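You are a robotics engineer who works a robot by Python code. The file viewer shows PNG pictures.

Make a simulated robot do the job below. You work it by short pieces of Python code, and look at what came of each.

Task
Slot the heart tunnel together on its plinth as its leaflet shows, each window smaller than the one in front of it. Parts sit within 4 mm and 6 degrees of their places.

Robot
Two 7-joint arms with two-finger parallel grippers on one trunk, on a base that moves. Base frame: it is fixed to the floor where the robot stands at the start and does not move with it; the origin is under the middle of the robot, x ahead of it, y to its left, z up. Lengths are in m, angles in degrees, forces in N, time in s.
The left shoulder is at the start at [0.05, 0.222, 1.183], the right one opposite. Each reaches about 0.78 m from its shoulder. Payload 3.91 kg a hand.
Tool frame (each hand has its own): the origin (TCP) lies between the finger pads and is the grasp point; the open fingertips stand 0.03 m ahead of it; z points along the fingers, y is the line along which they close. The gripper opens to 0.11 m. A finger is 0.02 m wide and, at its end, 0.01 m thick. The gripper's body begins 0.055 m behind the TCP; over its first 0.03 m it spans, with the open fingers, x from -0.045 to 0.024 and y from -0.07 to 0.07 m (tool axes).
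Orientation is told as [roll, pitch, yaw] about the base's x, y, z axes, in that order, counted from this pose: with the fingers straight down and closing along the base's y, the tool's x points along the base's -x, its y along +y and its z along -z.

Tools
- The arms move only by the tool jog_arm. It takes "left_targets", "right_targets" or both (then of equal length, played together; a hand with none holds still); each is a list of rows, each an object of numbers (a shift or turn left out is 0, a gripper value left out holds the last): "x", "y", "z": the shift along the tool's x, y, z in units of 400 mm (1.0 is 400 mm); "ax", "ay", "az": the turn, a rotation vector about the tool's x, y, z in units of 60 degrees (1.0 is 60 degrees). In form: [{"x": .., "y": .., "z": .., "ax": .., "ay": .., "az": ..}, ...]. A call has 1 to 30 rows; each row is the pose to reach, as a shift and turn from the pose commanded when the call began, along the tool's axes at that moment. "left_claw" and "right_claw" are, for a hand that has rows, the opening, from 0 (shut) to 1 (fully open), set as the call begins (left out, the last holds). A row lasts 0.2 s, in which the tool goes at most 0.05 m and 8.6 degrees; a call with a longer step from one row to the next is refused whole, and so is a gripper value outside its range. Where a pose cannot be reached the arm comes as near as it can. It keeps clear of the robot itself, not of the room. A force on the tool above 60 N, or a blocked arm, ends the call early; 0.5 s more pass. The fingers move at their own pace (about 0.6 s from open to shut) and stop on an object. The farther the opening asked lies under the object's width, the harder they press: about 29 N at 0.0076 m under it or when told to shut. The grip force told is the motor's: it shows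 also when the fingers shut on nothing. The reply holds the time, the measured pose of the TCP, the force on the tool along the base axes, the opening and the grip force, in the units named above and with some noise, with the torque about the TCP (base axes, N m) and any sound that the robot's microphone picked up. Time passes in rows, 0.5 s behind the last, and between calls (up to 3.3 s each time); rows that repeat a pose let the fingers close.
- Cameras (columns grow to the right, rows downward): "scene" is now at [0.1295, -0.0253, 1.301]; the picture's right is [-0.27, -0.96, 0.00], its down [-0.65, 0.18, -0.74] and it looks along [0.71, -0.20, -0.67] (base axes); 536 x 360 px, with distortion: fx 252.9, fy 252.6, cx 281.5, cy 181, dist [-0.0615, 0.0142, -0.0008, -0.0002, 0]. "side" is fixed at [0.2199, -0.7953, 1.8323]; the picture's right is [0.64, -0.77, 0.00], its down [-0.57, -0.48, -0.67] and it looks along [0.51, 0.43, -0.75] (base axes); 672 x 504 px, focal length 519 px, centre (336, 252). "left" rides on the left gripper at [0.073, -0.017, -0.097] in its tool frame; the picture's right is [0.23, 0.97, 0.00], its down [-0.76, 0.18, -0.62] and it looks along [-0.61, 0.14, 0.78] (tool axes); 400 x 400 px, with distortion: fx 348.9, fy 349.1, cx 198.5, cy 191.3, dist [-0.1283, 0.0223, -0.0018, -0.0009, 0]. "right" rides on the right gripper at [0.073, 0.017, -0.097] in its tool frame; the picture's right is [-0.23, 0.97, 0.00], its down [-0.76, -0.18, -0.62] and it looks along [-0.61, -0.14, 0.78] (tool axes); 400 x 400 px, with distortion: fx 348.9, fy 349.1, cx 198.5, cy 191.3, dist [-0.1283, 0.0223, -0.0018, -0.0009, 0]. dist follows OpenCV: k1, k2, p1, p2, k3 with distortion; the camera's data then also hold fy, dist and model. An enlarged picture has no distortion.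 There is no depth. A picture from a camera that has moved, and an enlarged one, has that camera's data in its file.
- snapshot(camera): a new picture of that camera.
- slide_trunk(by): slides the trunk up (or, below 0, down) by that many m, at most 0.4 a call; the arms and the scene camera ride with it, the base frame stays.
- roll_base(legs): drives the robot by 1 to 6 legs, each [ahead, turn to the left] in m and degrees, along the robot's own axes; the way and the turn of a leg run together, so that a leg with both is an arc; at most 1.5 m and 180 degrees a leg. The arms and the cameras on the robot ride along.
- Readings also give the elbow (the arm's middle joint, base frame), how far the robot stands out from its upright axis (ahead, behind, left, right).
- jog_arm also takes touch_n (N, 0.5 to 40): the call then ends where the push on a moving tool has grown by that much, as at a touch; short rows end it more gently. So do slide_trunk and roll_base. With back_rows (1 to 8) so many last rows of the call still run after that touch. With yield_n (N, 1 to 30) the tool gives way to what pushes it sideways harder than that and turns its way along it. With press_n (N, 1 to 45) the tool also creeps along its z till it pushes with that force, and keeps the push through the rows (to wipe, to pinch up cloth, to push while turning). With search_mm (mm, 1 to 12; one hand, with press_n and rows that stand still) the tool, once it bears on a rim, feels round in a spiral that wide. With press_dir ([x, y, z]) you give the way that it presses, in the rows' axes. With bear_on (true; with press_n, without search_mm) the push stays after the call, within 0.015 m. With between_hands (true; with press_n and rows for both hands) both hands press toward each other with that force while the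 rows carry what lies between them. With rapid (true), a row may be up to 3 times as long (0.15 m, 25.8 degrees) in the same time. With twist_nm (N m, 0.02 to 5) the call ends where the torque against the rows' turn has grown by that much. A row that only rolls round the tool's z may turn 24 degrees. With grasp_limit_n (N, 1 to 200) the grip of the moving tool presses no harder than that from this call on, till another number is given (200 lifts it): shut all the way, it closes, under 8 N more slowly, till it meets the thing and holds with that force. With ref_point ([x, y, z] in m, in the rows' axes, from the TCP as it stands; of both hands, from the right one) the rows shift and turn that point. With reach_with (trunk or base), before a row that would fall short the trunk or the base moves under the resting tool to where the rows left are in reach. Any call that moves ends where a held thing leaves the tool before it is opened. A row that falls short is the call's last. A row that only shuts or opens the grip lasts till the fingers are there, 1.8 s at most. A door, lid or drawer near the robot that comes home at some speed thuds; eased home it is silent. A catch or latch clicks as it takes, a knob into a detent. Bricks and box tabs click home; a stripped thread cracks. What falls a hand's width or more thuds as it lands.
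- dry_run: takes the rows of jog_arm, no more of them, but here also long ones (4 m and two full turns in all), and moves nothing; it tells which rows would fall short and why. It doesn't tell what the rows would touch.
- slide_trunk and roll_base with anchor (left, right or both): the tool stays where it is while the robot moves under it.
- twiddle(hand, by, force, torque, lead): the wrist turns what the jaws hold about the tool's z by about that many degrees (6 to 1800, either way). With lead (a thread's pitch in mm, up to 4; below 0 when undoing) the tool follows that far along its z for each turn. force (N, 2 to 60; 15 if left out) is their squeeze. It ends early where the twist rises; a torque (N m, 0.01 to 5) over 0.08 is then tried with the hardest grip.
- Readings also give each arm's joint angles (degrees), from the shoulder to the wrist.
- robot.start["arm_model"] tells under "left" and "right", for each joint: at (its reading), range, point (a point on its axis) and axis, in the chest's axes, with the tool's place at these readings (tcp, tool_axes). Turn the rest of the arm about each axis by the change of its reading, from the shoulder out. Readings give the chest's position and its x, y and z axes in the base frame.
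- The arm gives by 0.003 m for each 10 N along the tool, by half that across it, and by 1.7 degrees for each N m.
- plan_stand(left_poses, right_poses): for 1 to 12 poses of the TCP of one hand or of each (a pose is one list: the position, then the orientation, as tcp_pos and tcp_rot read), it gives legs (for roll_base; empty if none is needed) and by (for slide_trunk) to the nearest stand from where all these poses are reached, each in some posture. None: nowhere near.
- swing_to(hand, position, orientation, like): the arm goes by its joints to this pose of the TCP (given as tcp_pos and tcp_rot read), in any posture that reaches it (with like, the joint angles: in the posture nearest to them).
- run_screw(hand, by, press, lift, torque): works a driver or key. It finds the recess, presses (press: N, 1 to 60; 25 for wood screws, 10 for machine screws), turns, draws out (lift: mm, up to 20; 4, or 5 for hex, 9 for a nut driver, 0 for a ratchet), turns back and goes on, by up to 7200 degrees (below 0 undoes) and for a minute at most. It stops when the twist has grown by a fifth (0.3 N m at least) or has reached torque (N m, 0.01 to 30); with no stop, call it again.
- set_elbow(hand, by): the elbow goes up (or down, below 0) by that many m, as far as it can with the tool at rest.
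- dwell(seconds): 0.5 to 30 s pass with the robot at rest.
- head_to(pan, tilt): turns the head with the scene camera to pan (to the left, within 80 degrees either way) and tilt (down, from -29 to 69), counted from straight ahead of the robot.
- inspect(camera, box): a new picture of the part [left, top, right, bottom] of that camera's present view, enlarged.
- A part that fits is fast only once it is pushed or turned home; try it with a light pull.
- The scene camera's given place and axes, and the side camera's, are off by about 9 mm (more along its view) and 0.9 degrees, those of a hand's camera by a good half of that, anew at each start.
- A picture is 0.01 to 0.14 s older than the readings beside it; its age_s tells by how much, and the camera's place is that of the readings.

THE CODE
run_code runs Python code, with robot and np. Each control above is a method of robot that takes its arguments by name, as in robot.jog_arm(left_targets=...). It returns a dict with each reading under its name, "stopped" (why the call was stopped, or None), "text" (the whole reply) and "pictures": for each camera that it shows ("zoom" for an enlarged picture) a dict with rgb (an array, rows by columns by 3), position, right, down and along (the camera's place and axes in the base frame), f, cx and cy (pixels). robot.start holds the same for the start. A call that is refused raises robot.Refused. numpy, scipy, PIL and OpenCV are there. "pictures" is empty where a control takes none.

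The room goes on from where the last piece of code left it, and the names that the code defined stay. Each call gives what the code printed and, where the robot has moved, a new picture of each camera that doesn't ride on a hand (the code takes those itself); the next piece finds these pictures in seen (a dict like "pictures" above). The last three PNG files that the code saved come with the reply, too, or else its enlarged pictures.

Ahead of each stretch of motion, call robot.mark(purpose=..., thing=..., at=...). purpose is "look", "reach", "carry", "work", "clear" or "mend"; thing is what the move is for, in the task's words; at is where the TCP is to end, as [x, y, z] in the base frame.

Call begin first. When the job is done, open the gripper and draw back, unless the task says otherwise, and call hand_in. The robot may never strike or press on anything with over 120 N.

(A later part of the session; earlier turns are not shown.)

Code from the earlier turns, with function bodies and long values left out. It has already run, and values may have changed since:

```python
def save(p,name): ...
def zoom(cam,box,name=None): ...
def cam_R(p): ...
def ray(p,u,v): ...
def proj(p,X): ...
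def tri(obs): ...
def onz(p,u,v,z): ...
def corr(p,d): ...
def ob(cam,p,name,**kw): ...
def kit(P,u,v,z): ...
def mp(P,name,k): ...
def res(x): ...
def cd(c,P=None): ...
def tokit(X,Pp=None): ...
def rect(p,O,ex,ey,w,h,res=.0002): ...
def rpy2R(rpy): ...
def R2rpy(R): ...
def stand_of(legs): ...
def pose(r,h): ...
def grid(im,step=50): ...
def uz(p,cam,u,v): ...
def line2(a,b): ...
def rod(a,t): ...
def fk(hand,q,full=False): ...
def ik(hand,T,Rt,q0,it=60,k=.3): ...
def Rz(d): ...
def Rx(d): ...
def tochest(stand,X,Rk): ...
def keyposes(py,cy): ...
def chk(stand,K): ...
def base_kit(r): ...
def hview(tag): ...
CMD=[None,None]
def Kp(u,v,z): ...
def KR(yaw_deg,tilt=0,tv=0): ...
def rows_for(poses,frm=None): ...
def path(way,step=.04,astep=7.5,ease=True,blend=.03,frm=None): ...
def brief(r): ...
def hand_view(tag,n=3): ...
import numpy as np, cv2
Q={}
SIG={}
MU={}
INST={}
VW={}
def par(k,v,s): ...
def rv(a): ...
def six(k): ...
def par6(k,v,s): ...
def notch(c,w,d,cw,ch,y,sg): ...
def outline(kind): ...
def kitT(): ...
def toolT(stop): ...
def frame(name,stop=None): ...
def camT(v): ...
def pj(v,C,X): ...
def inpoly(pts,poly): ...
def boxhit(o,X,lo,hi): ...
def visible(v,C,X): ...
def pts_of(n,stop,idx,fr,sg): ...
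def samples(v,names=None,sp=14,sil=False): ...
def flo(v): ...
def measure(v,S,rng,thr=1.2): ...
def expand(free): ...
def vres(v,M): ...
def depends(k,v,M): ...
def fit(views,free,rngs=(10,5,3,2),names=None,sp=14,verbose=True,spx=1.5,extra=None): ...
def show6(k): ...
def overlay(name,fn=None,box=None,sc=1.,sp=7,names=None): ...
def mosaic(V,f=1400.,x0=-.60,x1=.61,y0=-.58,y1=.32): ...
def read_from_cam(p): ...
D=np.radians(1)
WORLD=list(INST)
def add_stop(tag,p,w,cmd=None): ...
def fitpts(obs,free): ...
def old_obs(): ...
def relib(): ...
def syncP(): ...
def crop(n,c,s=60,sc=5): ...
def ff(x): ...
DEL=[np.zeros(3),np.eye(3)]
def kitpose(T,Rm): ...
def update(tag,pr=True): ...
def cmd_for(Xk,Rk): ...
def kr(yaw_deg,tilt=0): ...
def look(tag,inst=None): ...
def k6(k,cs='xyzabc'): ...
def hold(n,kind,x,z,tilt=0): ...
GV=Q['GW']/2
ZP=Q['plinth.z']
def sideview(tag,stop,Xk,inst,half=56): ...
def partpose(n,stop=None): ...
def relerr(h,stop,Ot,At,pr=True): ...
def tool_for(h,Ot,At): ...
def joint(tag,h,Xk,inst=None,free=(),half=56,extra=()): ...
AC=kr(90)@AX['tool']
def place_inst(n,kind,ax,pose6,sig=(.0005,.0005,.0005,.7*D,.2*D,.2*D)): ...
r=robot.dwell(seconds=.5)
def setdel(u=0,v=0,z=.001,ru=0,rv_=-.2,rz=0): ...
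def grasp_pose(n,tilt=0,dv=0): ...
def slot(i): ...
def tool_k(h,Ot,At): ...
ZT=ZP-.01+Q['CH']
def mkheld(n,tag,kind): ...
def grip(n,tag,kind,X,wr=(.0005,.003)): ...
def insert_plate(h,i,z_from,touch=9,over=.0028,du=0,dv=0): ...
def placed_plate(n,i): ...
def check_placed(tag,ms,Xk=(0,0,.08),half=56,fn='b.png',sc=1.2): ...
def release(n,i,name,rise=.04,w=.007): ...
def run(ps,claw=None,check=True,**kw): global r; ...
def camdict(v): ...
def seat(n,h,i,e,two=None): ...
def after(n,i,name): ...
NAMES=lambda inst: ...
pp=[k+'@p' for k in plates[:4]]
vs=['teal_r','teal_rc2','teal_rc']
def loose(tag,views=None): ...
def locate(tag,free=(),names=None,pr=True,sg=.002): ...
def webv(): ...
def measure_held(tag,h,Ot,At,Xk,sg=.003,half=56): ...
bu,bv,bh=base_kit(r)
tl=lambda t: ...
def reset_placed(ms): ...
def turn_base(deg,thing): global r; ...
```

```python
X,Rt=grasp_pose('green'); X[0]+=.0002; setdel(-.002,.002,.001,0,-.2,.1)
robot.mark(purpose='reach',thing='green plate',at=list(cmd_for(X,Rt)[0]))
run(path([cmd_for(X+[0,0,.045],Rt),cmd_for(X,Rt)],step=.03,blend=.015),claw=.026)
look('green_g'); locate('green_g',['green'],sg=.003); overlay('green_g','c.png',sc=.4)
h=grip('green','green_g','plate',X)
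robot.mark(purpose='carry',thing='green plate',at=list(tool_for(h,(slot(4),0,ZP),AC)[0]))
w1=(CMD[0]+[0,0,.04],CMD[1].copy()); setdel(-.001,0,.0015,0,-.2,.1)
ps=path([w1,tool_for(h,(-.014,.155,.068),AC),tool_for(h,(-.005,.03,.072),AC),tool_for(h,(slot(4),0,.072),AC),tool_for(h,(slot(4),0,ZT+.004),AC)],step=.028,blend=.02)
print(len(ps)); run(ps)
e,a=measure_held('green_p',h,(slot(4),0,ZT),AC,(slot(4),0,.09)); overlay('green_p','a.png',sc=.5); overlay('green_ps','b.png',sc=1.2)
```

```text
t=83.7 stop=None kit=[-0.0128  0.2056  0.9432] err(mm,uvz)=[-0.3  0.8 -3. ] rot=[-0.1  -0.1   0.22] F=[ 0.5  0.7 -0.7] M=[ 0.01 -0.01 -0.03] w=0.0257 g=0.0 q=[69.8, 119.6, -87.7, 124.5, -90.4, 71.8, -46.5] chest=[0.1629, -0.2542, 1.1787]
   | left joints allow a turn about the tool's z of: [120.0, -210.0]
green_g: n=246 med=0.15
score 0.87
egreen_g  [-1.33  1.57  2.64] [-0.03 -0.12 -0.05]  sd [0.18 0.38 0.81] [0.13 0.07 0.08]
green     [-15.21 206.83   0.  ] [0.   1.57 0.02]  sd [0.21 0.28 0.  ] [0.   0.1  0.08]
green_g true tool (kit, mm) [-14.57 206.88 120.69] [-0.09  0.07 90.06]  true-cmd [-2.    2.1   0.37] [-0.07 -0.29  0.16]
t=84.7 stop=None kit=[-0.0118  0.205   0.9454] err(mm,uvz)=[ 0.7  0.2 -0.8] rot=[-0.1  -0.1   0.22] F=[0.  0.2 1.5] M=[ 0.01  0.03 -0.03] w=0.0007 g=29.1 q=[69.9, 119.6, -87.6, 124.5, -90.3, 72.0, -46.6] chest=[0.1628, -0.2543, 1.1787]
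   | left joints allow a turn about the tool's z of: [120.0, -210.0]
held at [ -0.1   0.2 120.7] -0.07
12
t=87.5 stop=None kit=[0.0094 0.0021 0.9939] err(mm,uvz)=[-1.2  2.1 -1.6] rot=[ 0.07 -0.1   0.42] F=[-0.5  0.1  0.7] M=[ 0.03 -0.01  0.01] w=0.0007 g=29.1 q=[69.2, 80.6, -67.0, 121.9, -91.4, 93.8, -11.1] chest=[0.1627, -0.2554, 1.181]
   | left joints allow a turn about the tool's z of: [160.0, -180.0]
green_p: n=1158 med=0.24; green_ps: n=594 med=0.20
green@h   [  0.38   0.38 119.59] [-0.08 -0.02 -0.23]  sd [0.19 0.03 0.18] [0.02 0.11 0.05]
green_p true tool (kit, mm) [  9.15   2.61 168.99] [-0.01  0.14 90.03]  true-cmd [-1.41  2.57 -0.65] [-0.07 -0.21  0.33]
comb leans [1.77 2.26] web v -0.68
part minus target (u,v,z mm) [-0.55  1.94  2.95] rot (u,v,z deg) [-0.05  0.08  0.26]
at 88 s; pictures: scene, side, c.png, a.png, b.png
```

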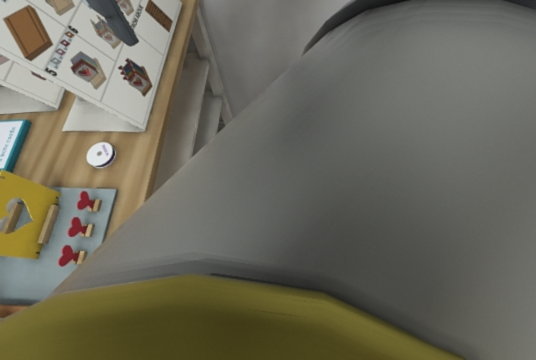

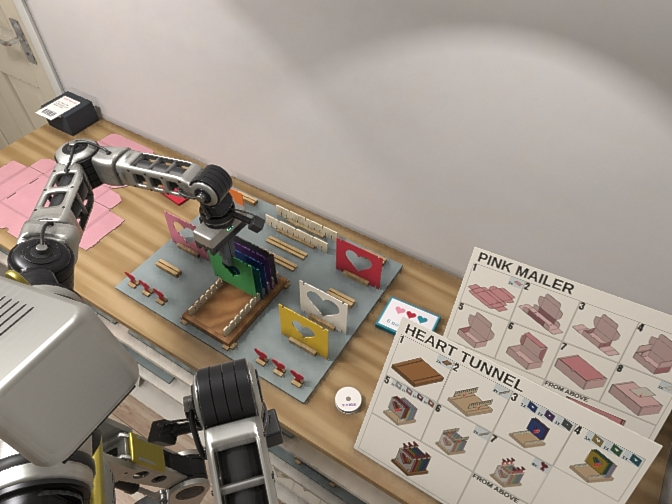

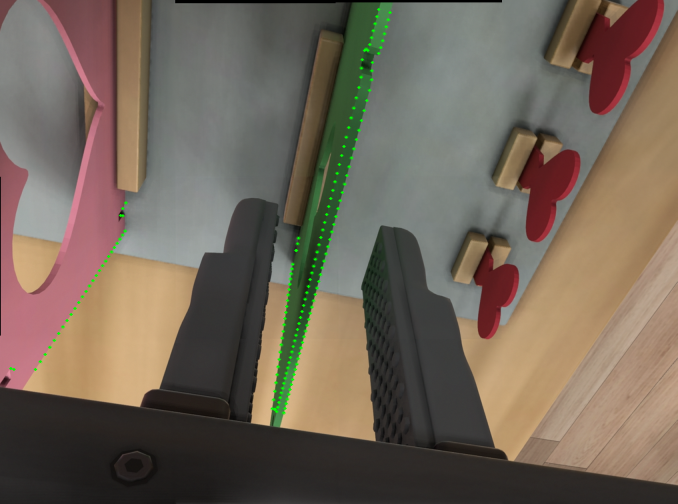

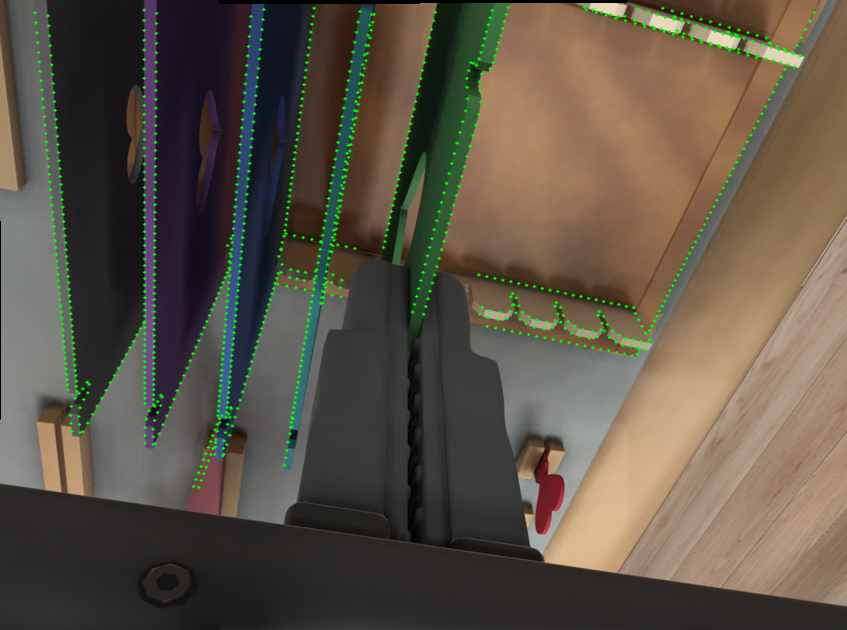

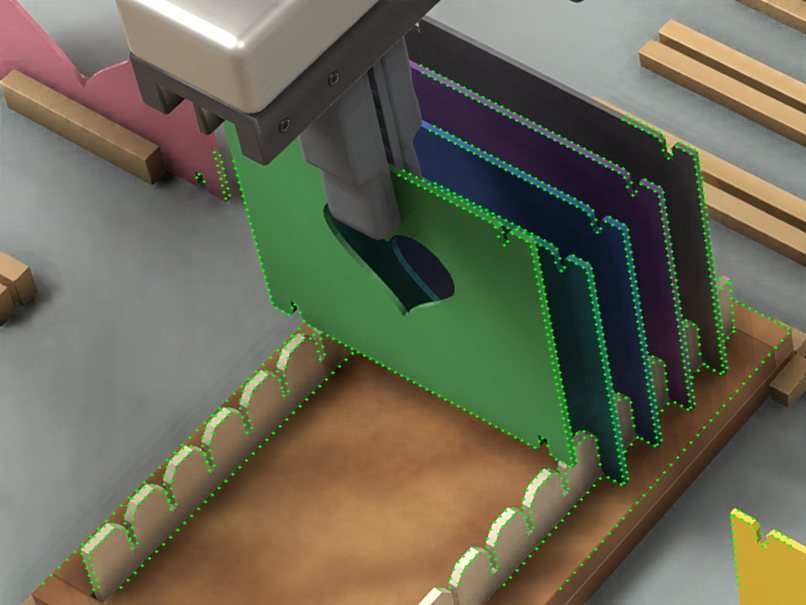

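```python
def seat(n,h,i,e,two=None):
    z=ZT+e[2]; vt=.7*webv()
    if two is None: two=abs(e[1]-vt)>.0018 or abs(e[0])>.0025
    if two:
        zs=[z-.002,z-.007]+list(np.arange(z-.012,.034,-.005))+[.032]
        run([tool_for(h,(slot(i),vt,zz),AC) for zz in zs],touch_n=8); stp=r['stopped']
        e,a=measure_held(n+'_m',h,(slot(i),0,ZT),AC,(slot(i),0,.08)); z=ZT+e[2]; vt=.7*webv()
        if stp: return e+[0,0,ZT-ZP],a
        run([tool_for(h,(slot(i)+.5*e[0],vt+.2*(e[1]-vt),zz),AC) for zz in (z-.002,.026,.022,ZP,ZP-.0022)],touch_n=10)
    else: insert_plate(h,i,z,touch=10,over=.0022,dv=vt)
    return measure_held(n+'_i',h,(slot(i),0,ZP),AC,(slot(i),0,.07))
e,a=seat('green',h,4,e)
if e[2]<.0015: after('green',4,'green plate')
```

```text
t=88.7 stop=None kit=[ 0.0117 -0.0007  0.978 ] err(mm,uvz)=[ 0.8  1.8 -0.1] rot=[-0.09 -0.02  0.18] F=[-0.7 -0.2  1. ] M=[0.02 0.01 0.01] w=0.0007 g=29.0 q=[67.4, 79.7, -68.1, 121.3, -93.4, 91.7, -11.5] chest=[0.1626, -0.2554, 1.181]
   | left joints allow a turn about the tool's z of: [160.0, -180.0]
green_m: n=1153 med=0.21; green_ms: n=533 med=0.22
green@h   [  0.34   0.48 119.6 ] [-0.14  0.01 -0.2 ]  sd [0.21 0.03 0.19] [0.02 0.13 0.05]
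green_m true tool (kit, mm) [ 10.5   -1.48 153.28] [ 0.02  0.1  89.5 ]  true-cmd [-0.46  1.    1.03] [-0.09 -0.11  0.07]
comb leans [3.24 2.46] web v -0.92
part minus target (u,v,z mm) [  0.64  -2.04 -12.76] rot (u,v,z deg) [-0.05  0.16 -0.3 ]
t=89.9 stop=None kit=[0.01   0.0007 0.9653] err(mm,uvz)=[-0.3  2.2  3. ] rot=[-0.24 -0.26  0.28] F=[-0.8  0.2  3.4] M=[0.06 0.11 0.02] w=0.0007 g=29.3 q=[65.6, 80.1, -69.1, 121.7, -95.3, 89.4, -10.9] chest=[0.1623, -0.2554, 1.1811]
   | left joints allow a turn about the tool's z of: [160.0, -180.0]
green_i: n=1043 med=0.25; green_is: n=517 med=0.20
green@h   [  0.26   0.47 119.58] [-0.13 -0.06 -0.21]  sd [0.21 0.04 0.19] [0.03 0.13 0.05]
green_i true tool (kit, mm) [  9.24   0.26 140.12] [-0.45  0.11 89.94]  true-cmd [-1.06  1.74  3.64] [-0.15 -0.41  0.21]
comb leans [0.42 1.33] web v -0.29
part minus target (u,v,z mm) [ 0.36 -0.23  0.42] rot (u,v,z deg) [ 0.01 -0.32  0.15]
t=91.1 stop=None kit=[0.013  0.0024 1.0013] err(mm,uvz)=[ 2.7  3.8 -1. ] rot=[-0.24 -0.26  0.28] F=[ 0.8 -0.   0.1] M=[-0.01 -0.02  0.  ] w=0.0078 g=0.2 q=[69.3, 80.3, -65.4, 121.7, -91.0, 95.2, -11.2] chest=[0.1627, -0.2555, 1.181]
   | left joints allow a turn about the tool's z of: [160.0, -180.0]
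green_r: n=969 med=0.23
score 0.94
egreen_r  [-0.19 -0.51  0.42] [-0.11 -0.14 -0.01]  sd [0.18 0.2  0.11] [0.06 0.06 0.02]
green_r true tool (kit, mm) [ 11.21   1.7  176.7 ] [-0.45  0.19 89.94]  true-cmd [0.9  3.17 0.22] [-0.23 -0.41  0.21]
green_rc: n=326 med=0.16; green_r: n=474 med=0.20
blue@p    [46.24 -0.51 20.26] [ 0.03 -0.14 -0.07]  sd [0.04 0.18 0.21] [0.14 0.02 0.03]
teal@p    [27.75 -0.39 20.35] [ 0.09 -0.06  0.05]  sd [0.23 0.24 0.22] [0.16 0.12 0.06]
green@p   [ 9.67 -0.19 20.42] [-0.02 -0.16  0.13]  sd [0.04 0.16 0.13] [0.11 0.02 0.03]
at 91 s; pictures: scene, side, b.png, a.png
```

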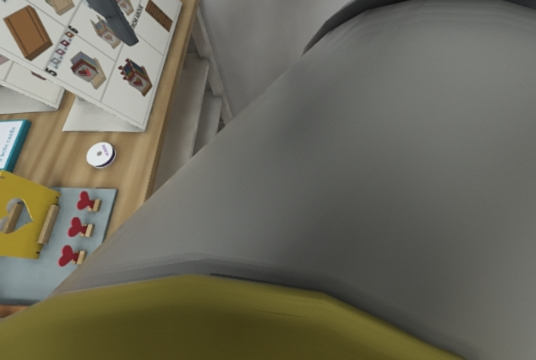

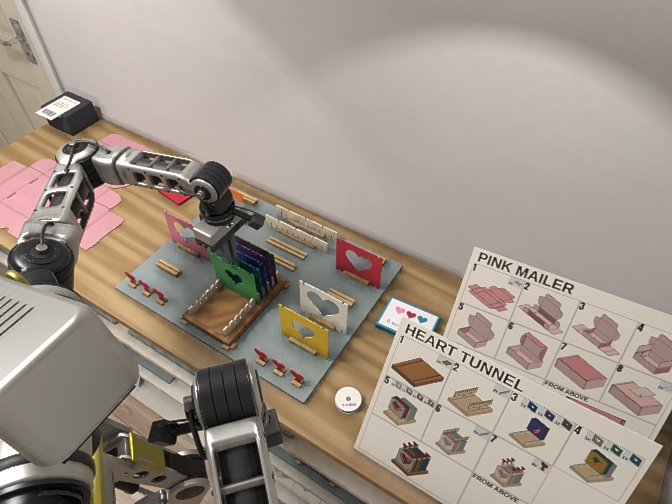

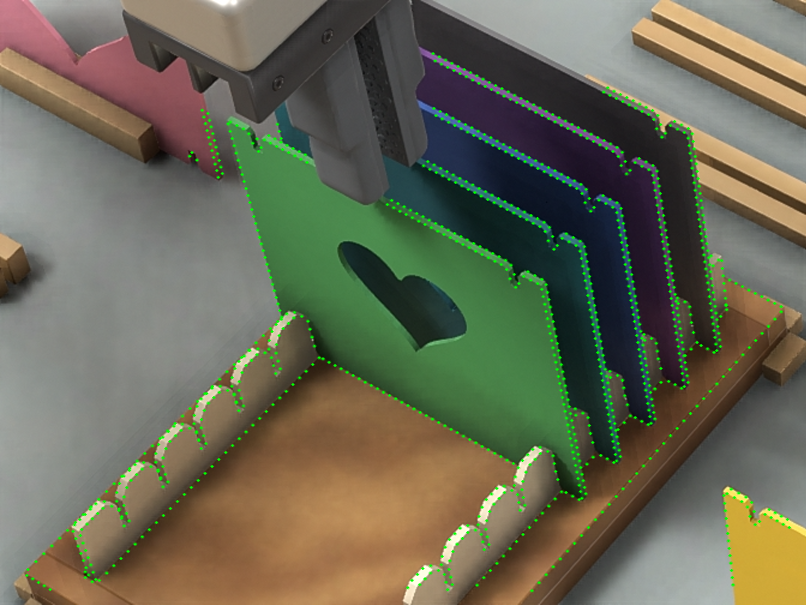

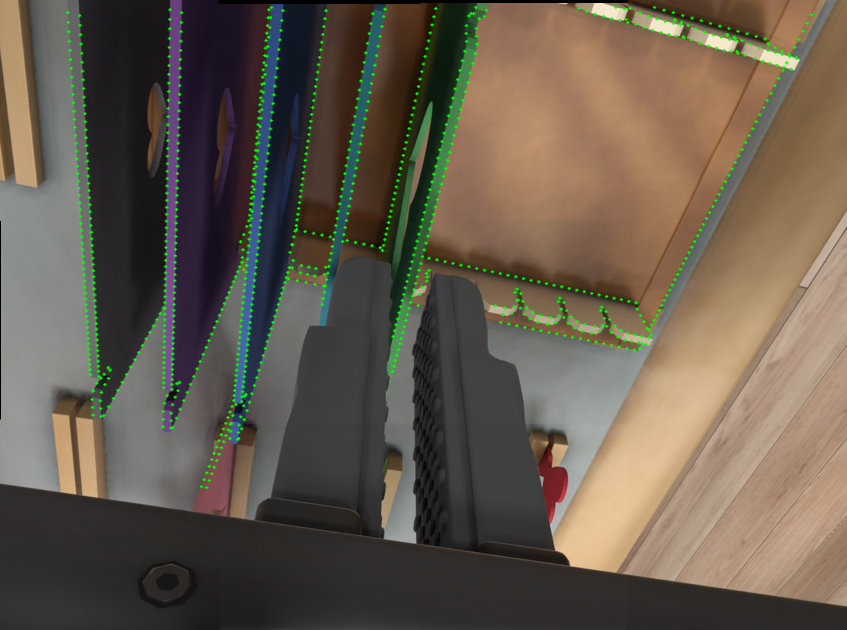

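```python
X,Rt=grasp_pose('yellow'); X[0]+=.0002; setdel(.0,.001,.001,0,-.3,.15)
robot.mark(purpose='reach',thing='yellow plate',at=list(cmd_for(X,Rt)[0]))
run(path([cmd_for(X+[0,0,.056],Rt),cmd_for(X,Rt)],step=.035,blend=.03),claw=.026)
look('yellow_g'); locate('yellow_g',['yellow'],sg=.003); overlay('yellow_g','c.png',sc=.4)
h=grip('yellow','yellow_g','plate',X)
robot.mark(purpose='carry',thing='yellow plate',at=list(tool_for(h,(slot(5),0,ZP),AC)[0]))
w1=(CMD[0]+[0,0,.04],CMD[1].copy()); setdel(-.0005,.0015,.0005,-.1,-.25,.2)
ps=path([w1,tool_for(h,(-.014,-.155,.068),AC),tool_for(h,(-.011,-.03,.072),AC),tool_for(h,(slot(5),0,.072),AC),tool_for(h,(slot(5),0,ZT+.004),AC)],step=.028,blend=.02)
print(len(ps)); run(ps)
e,a=measure_held('yellow_p',h,(slot(5),0,ZT),AC,(slot(5),0,.09)); overlay('yellow_p','a.png',sc=.5); overlay('yellow_ps','b.png',sc=1.2)
```

```text
t=93.2 stop=None kit=[-0.0142 -0.2072  0.9444] err(mm,uvz)=[ 0.3  1.  -1.8] rot=[0.   0.1  0.17] F=[ 0.7 -0.3 -0.1] M=[ 0.01  0.02 -0.02] w=0.0257 g=0.0 q=[72.1, 38.2, -74.8, 97.6, -103.1, 95.6, 5.2] chest=[0.1627, -0.2555, 1.1809]
   | left joints allow a turn about the tool's z of: [170.0, -170.0]
yellow_g: n=266 med=0.26
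score 0.92
eyellow_g [ 1.31 -2.58  0.47] [-0.14 -0.16 -0.06]  sd [0.19 0.33 0.51] [0.11 0.07 0.07]
yellow    [ -15.17 -207.16    0.  ] [0.   1.91 0.02]  sd [0.18 0.27 0.  ] [0.   0.08 0.07]
yellow_g true tool (kit, mm) [ -14.06 -210.2   119.21] [ 0.14  0.   89.92]  true-cmd [ 0.46 -2.03 -1.11] [-0.   -0.16  0.07]
t=94.2 stop=None kit=[-0.0136 -0.2075  0.9443] err(mm,uvz)=[ 1.3  0.7 -1.9] rot=[0.   0.1  0.17] F=[-1.   0.9  0.6] M=[-0.01  0.02 -0.05] w=0.0009 g=28.6 q=[72.2, 38.2, -74.7, 97.7, -103.0, 95.7, 5.2] chest=[0.1627, -0.2554, 1.1809]
   | left joints allow a turn about the tool's z of: [170.0, -170.0]
held at [ -3.   -0.3 119.2] -0.0
11
t=96.9 stop=None kit=[-0.009  -0.0051  0.993 ] err(mm,uvz)=[-0.8 -0.5 -2. ] rot=[-0.09  0.15  0.42] F=[-0.3  0.5  0.2] M=[-0.    0.05 -0.01] w=0.0009 g=29.0 q=[68.1, 79.6, -65.9, 125.4, -91.4, 94.3, -6.9] chest=[0.1627, -0.2554, 1.1809]
   | left joints allow a turn about the tool's z of: [160.0, -170.0]
yellow_p: n=1234 med=0.25; yellow_ps: n=564 med=0.19
yellow@h  [ -2.67   0.35 119.48] [-0.08  0.   -0.22]  sd [0.19 0.03 0.18] [0.02 0.11 0.05]
yellow_p true tool (kit, mm) [ -9.8   -5.58 168.19] [ 0.15 -0.04 89.93]  true-cmd [-1.66 -1.04 -0.97] [-0.05 -0.1   0.33]
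comb leans [0.52 1.24] web v -0.28
part minus target (u,v,z mm) [-1.62 -2.82  2.26] rot (u,v,z deg) [0.04 0.24 0.16]
at 97 s; pictures: scene, side, c.png, a.png, b.png
```

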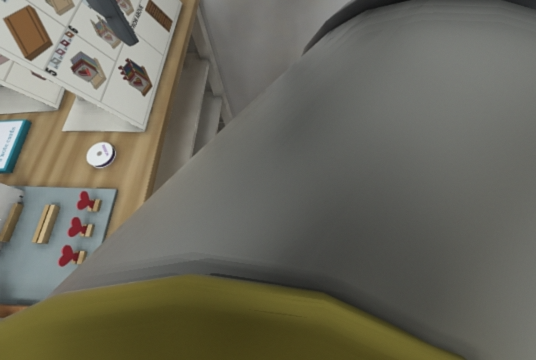

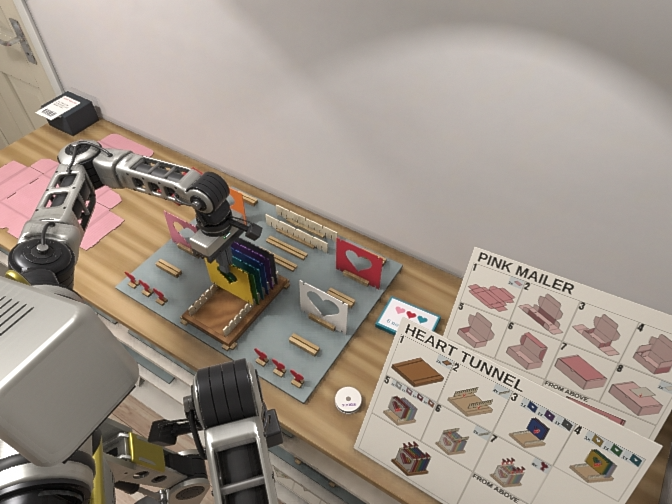

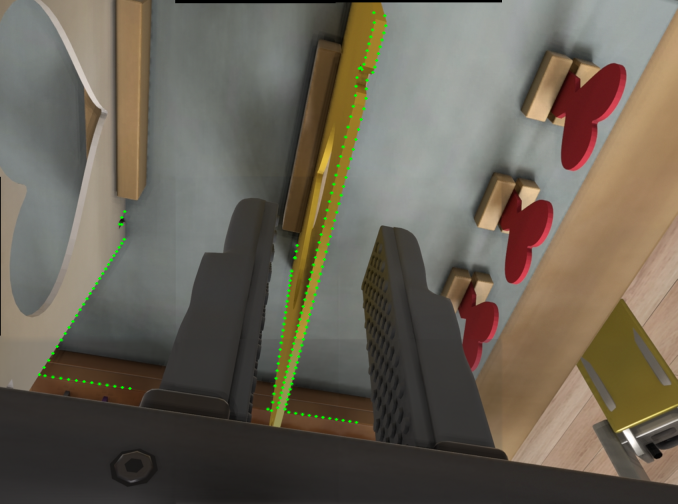

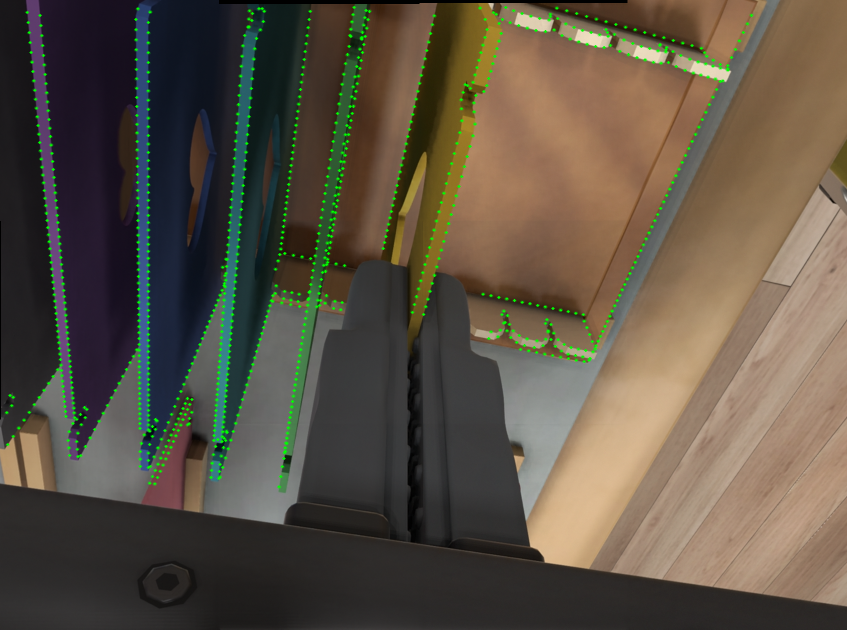

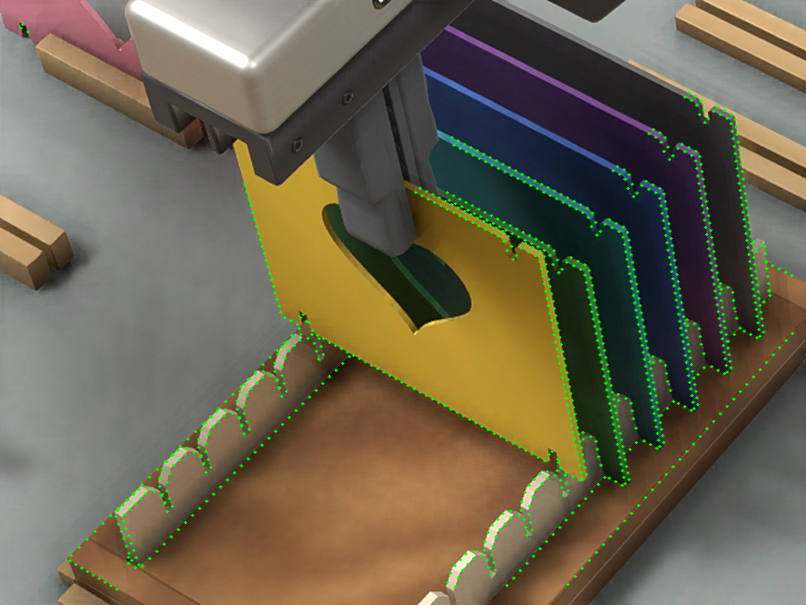

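```python
def seat(n,h,i,e,two=None,k=.25):
    z=ZT+e[2]; vt=.7*webv(); du,dv=k*e[0],vt+k*(e[1]-vt)
    if two is None: two=abs(e[1]-vt)>.0018 or abs(e[0])>.0025
    if two:
        zs=[z-.002,z-.007]+list(np.arange(z-.012,.034,-.005))+[.032]
        run([tool_for(h,(slot(i)+du,dv,zz),AC) for zz in zs],touch_n=8); stp=r['stopped']
        e,a=measure_held(n+'_m',h,(slot(i),0,ZT),AC,(slot(i),0,.08)); z=ZT+e[2]; vt=.7*webv()
        if stp: return e+[0,0,ZT-ZP],a
        run([tool_for(h,(slot(i)+.5*e[0],vt+.3*(e[1]-vt),zz),AC) for zz in (z-.002,.026,.022,ZP,ZP-.0022)],touch_n=10)
    else: insert_plate(h,i,z,touch=10,over=.0022,du=du,dv=dv)
    return measure_held(n+'_i',h,(slot(i),0,ZP),AC,(slot(i),0,.07))
e,a=seat('yellow',h,5,e)
if e[2]<.0015: after('yellow',5,'yellow plate')
```

```text
t=98.2 stop=None kit=[-0.0084 -0.0018  0.9772] err(mm,uvz)=[-1.   0.7 -1.1] rot=[-0.05  0.29  0.57] F=[-0.2  0.4 -0.6] M=[ 0.05 -0.02 -0.01] w=0.0009 g=29.4 q=[66.1, 80.5, -67.1, 125.3, -93.4, 91.6, -7.8] chest=[0.1627, -0.2554, 1.1809]
   | left joints allow a turn about the tool's z of: [160.0, -180.0]
yellow_m: n=1139 med=0.33; yellow_ms: n=550 med=0.30
yellow@h  [ -2.71   0.38 119.91] [-0.07  0.04 -0.23]  sd [0.22 0.04 0.19] [0.02 0.12 0.05]
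yellow_m true tool (kit, mm) [ -8.09  -2.16 152.77] [ 0.18 -0.2  89.89]  true-cmd [-0.67  0.32  0.31] [0.15 0.17 0.45]
comb leans [-0.76 -0.02] web v 0.14
part minus target (u,v,z mm) [  0.     0.96 -13.58] rot (u,v,z deg) [0.16 0.25 0.13]
t=99.4 stop=None kit=[-0.0087 -0.0024  0.9643] err(mm,uvz)=[-0.8  0.4  0.9] rot=[ 0.01 -0.07  0.2 ] F=[-1.3 -0.2  5.6] M=[-0.03  0.06  0.  ] w=0.0009 g=29.0 q=[64.4, 80.2, -68.1, 125.5, -95.6, 89.7, -7.8] chest=[0.1624, -0.2555, 1.181]
   | left joints allow a turn about the tool's z of: [160.0, -180.0]
yellow_i: n=1037 med=0.27; yellow_is: n=491 med=0.24
yellow@h  [ -2.73   0.43 119.57] [-0.12 -0.01 -0.27]  sd [0.22 0.04 0.21] [0.03 0.12 0.05]
yellow_i true tool (kit, mm) [ -8.81  -2.84 139.92] [-0.3  -0.04 89.51]  true-cmd [-0.87 -0.1   2.4 ] [ 0.15 -0.07  0.19]
comb leans [-0.37  0.12] web v 0.0
part minus target (u,v,z mm) [ 0.25 -0.03  0.24] rot (u,v,z deg) [ 0.05 -0.17 -0.22]
t=100.6 stop=None kit=[-0.007   0.0005  1.0023] err(mm,uvz)=[ 1.   3.2 -1.1] rot=[ 0.01 -0.07  0.2 ] F=[ 0.3  0.4 -0.3] M=[0.   0.   0.01] w=0.0078 g=0.2 q=[68.3, 80.7, -64.2, 125.8, -90.5, 95.5, -8.0] chest=[0.1626, -0.2555, 1.1809]
   | left joints allow a turn about the tool's z of: [160.0, -180.0]
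yellow_r: n=1037 med=0.30
score 0.93
eyellow_r [0.42 0.2  0.72] [-0.09 -0.06  0.05]  sd [0.17 0.2  0.12] [0.06 0.06 0.02]
yellow_r true tool (kit, mm) [ -8.24  -0.72 178.21] [-0.35  0.01 89.48]  true-cmd [-0.3   2.02  0.68] [ 0.1  -0.12  0.17]
yellow_rc: n=316 med=0.17; yellow_r: n=534 med=0.14
teal@p    [27.84 -0.14 20.02] [-0.08 -0.05 -0.02]  sd [0.04 0.17 0.22] [0.13 0.02 0.03]
green@p   [ 9.54  0.04 20.1 ] [-0.   -0.1  -0.04]  sd [0.04 0.19 0.22] [0.15 0.03 0.05]
yellow@p  [-8.6  -0.08 20.27] [ 0.03 -0.03 -0.21]  sd [0.04 0.17 0.14] [0.12 0.02 0.04]
at 101 s; pictures: scene, side, b.png, a.png
```

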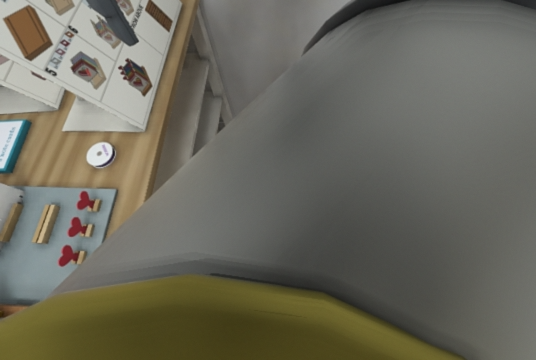

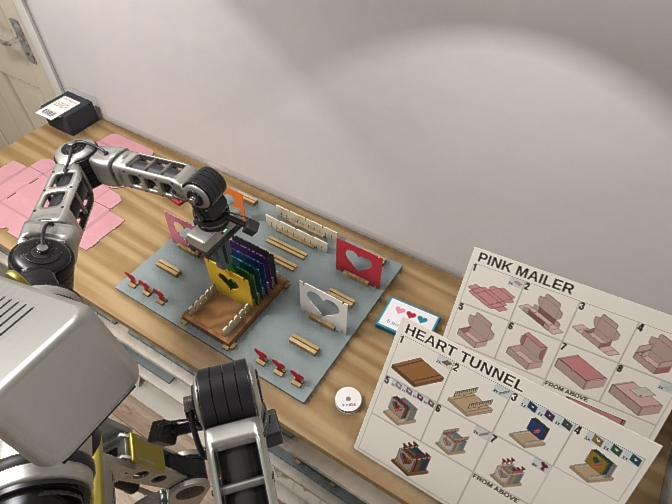

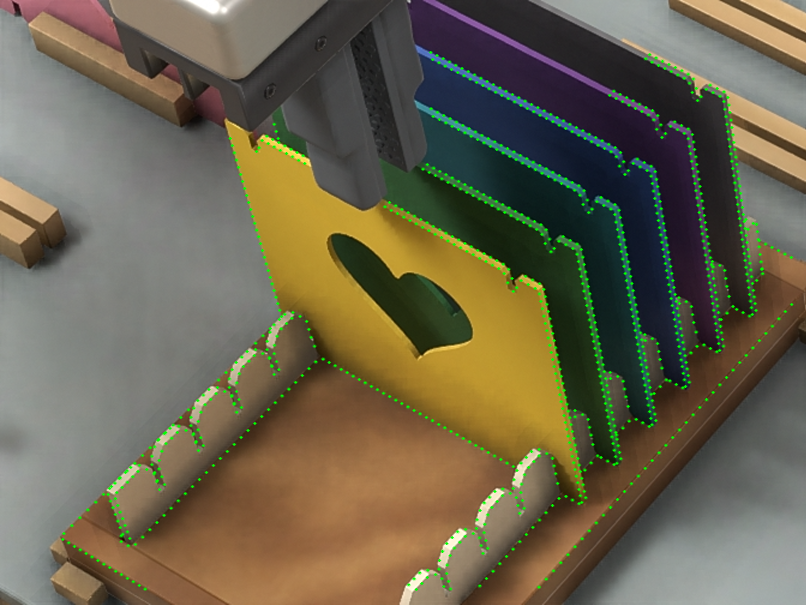

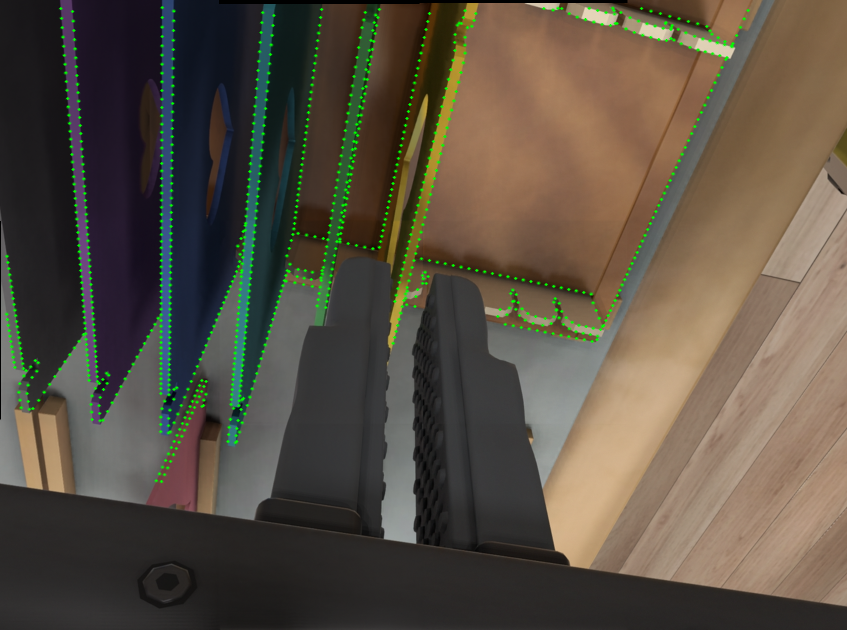

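```python
X,Rt=grasp_pose('orange'); X[0]+=.0002; setdel(.001,.002,.001,0,-.2,.1)
robot.mark(purpose='reach',thing='orange plate',at=list(cmd_for(X,Rt)[0]))
run(path([cmd_for((.07,.09,.19),Rt),cmd_for(X+[0,0,.056],Rt),cmd_for(X,Rt)],step=.035,blend=.03),claw=.026)
look('orange_g'); locate('orange_g',['orange'],sg=.003); overlay('orange_g','c.png',sc=.4)
h=grip('orange','orange_g','plate',X)
robot.mark(purpose='carry',thing='orange plate',at=list(tool_for(h,(slot(6),0,ZP),AC)[0]))
w1=(CMD[0]+[0,0,.04],CMD[1].copy()); setdel(-.0008,.0012,.0005,0,-.1,.25)
ps=path([w1,tool_for(h,(.195,.18,.125),AC),tool_for(h,(.12,.10,.157),AC),tool_for(h,(slot(6)-.003,0,.158),AC),tool_for(h,(slot(6),0,ZT+.004),AC)],step=.032,blend=.025)
print(len(ps)); run(ps)
e,a=measure_held('orange_p',h,(slot(6),0,ZT),AC,(slot(6),0,.09)); overlay('orange_p','a.png',sc=.5); overlay('orange_ps','b.png',sc=1.2)
```

```text
t=103.5 stop=None kit=[0.2149 0.2067 0.9468] err(mm,uvz)=[-0.4  2.   0.6] rot=[ 0.   -0.    0.12] F=[ 0.2 -0.1 -0.5] M=[-0.01  0.01  0.01] w=0.0258 g=0.1 q=[61.3, 79.4, -63.5, 60.6, -93.4, 86.1, -71.7] chest=[0.1637, -0.2544, 1.1844]
   | left joints allow a turn about the tool's z of: [100.0, -240.0]
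orange_g: n=240 med=0.19
score 0.89
eorange_g [2.28 2.03 1.68] [ 0.06 -0.13 -0.02]  sd [0.37 0.28 0.61] [0.09 0.11 0.07]
orange    [215.74 206.6    0.  ] [ 0.    1.75 -0.  ]  sd [0.27 0.26 0.  ] [0.   0.12 0.07]
orange_g true tool (kit, mm) [215.9  208.44 121.95] [ 0.11 -0.07 89.94]  true-cmd [0.62 3.73 1.63] [ 0.07 -0.09  0.04]
t=104.4 stop=None kit=[0.2159 0.2082 0.9451] err(mm,uvz)=[ 0.3  3.5 -1.1] rot=[0.   0.1  0.12] F=[-0.9 -0.3 -1.4] M=[-0.02  0.02  0.  ] w=0.0009 g=28.9 q=[61.4, 79.2, -63.5, 60.1, -93.5, 86.2, -72.0] chest=[0.1636, -0.2543, 1.1844]
   | left joints allow a turn about the tool's z of: [100.0, -240.0]
held at [  2.   -0.2 121.9] 0.07
18
t=108.4 stop=None kit=[-0.0263  0.0021  0.9951] err(mm,uvz)=[-0.3  1.5 -2.6] rot=[-0.07  0.1   0.47] F=[0.6 0.1 0. ] M=[ 0.01  0.02 -0.02] w=0.0009 g=28.8 q=[60.3, 81.7, -58.9, 129.8, -91.8, 93.9, -4.9] chest=[0.163, -0.2543, 1.188]
   | left joints allow a turn about the tool's z of: [160.0, -170.0]
orange_p: n=1084 med=0.22; orange_ps: n=616 med=0.23
orange@h  [  2.13   0.37 120.52] [-0.08 -0.05 -0.21]  sd [0.2  0.04 0.19] [0.02 0.12 0.04]
orange_p true tool (kit, mm) [-27.64   1.95 171.17] [ 0.18 -0.03 89.98]  true-cmd [-1.63  1.31 -0.73] [-0.04  0.08  0.43]
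comb leans [-0.19  0.28] web v -0.06
part minus target (u,v,z mm) [-1.36 -0.13  4.21] rot (u,v,z deg) [0.01 0.26 0.19]
at 108 s; pictures: scene, side, c.png, a.png, b.png
```

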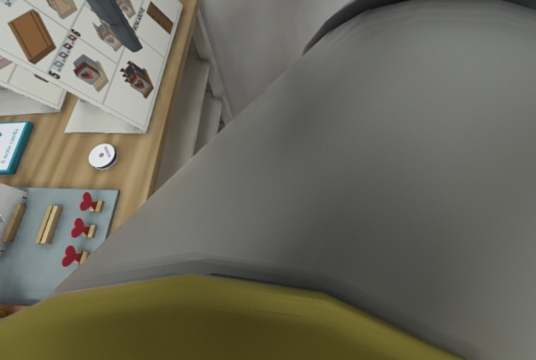

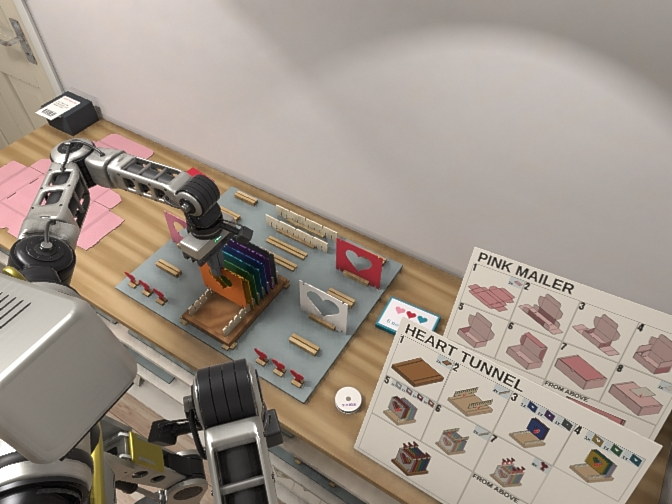

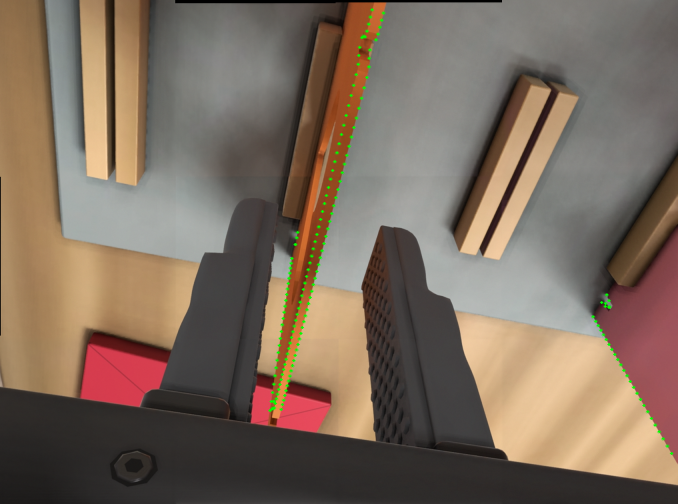

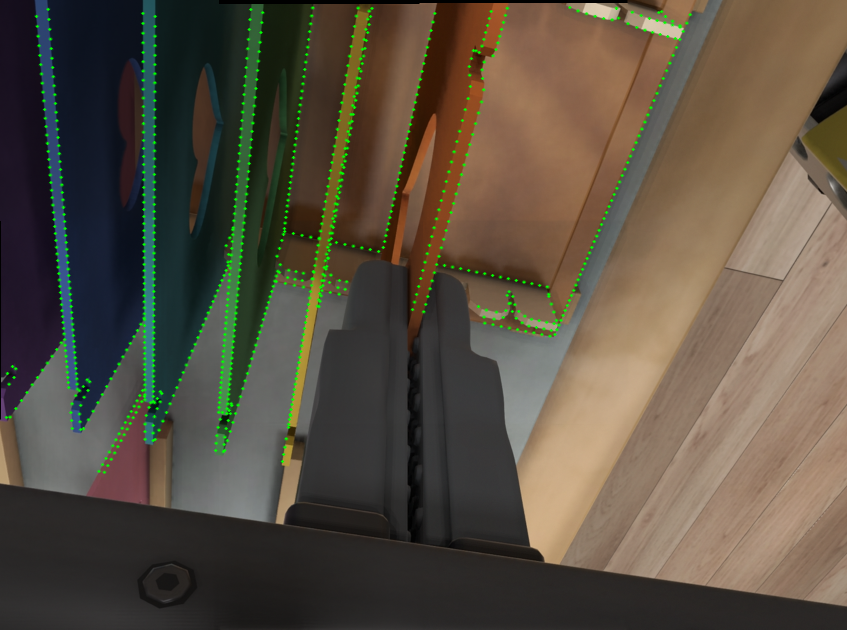

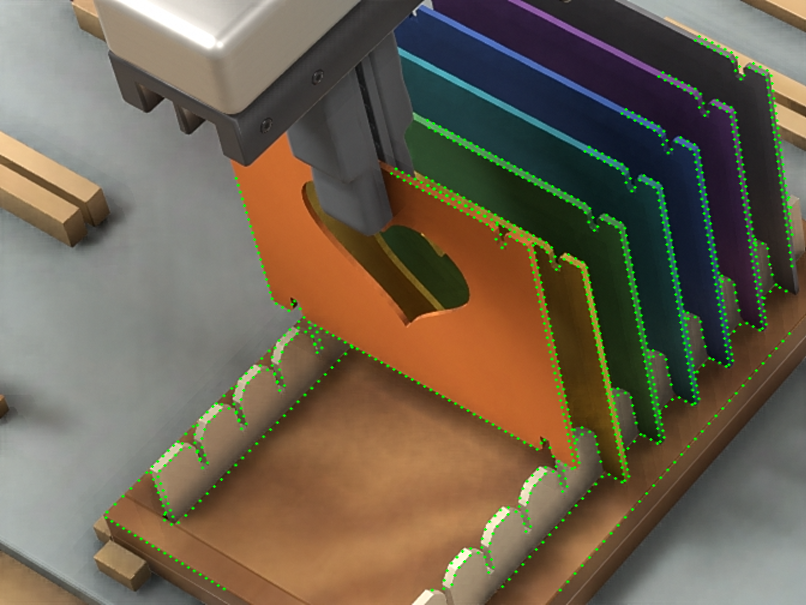

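```python
e,a=seat('orange',h,6,e)
if e[2]<.0015:
    after('orange',6,'orange plate')
    for tilt in(-10,-16):
        X,Rt=grasp_pose('red',tilt)
        ps=path([cmd_for((.07,-.09,.195),kr(90,tilt/2)),cmd_for(X+[0,0,.056],Rt),cmd_for(X+[.003,-.003,0],Rt),cmd_for(X+[0,0,.04],Rt),cmd_for(X+[-.1,.11,.157],Rt),cmd_for((slot(7)-.005,.008,.281),Rt),cmd_for((slot(7),.008,.14),Rt)],step=.049,astep=8.4,blend=0,ease=False)
        print(tilt,len(ps),robot.dry_run(left_targets=rows_for(ps))['text'])
```

```text
t=110.0 stop=None kit=[-0.0245  0.0028  0.965 ] err(mm,uvz)=[ 1.  2. -0.] rot=[0.15 0.16 0.26] F=[-1.1  2.1  3.6] M=[-0.06  0.09  0.01] w=0.0009 g=29.3 q=[56.5, 81.4, -61.5, 129.3, -96.8, 89.4, -5.5] chest=[0.1627, -0.2542, 1.1881]
   | left joints allow a turn about the tool's z of: [160.0, -170.0]
orange_i: n=923 med=0.20; orange_is: n=547 med=0.23
orange@h  [  1.95  -0.01 120.67] [ 0.11 -0.15 -0.28]  sd [0.22 0.04 0.22] [0.03 0.13 0.05]
orange_i true tool (kit, mm) [-26.34   1.82 140.65] [-0.09 -0.1  89.57]  true-cmd [-0.8   1.09  1.48] [0.05 0.07 0.21]
comb leans [-0.35  0.19] web v 0.01
part minus target (u,v,z mm) [ 0.9   0.09 -0.14] rot (u,v,z deg) [ 0.19 -0.2  -0.15]
t=111.3 stop=None kit=[-0.026   0.0022  1.0061] err(mm,uvz)=[-0.5  1.4  1.1] rot=[0.05 0.16 0.26] F=[0.6 0.5 0.3] M=[ 0.03 -0.01 -0.02] w=0.0077 g=0.0 q=[61.0, 81.3, -57.2, 129.8, -90.7, 95.8, -5.0] chest=[0.163, -0.2542, 1.188]
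   | left joints allow a turn about the tool's z of: [160.0, -170.0]
orange_r: n=996 med=0.23
score 0.94
eorange_r [ 0.92 -1.37  0.66] [-0.08 -0.12 -0.04]  sd [0.18 0.22 0.11] [0.06 0.06 0.02]
orange_r true tool (kit, mm) [-27.17   1.31 181.58] [-0.21  0.02 89.55]  true-cmd [-1.63  0.57  2.41] [-0.08 -0.05  0.19]
orange_rc: n=323 med=0.17; orange_r: n=530 med=0.15
green@p   [ 9.53 -0.26 20.31] [-0.05 -0.09 -0.11]  sd [0.04 0.18 0.22] [0.14 0.02 0.03]
yellow@p  [-8.58 -0.06 20.48] [ 0.05 -0.03 -0.08]  sd [0.05 0.19 0.21] [0.15 0.03 0.04]
orange@p  [-26.78  -0.37  20.5 ] [ 0.02  0.03 -0.12]  sd [0.04 0.18 0.14] [0.12 0.03 0.04]
-10 20 every row is in reach
-16 20 every row is in reach
at 111 s; pictures: scene, side, b.png, a.png
```

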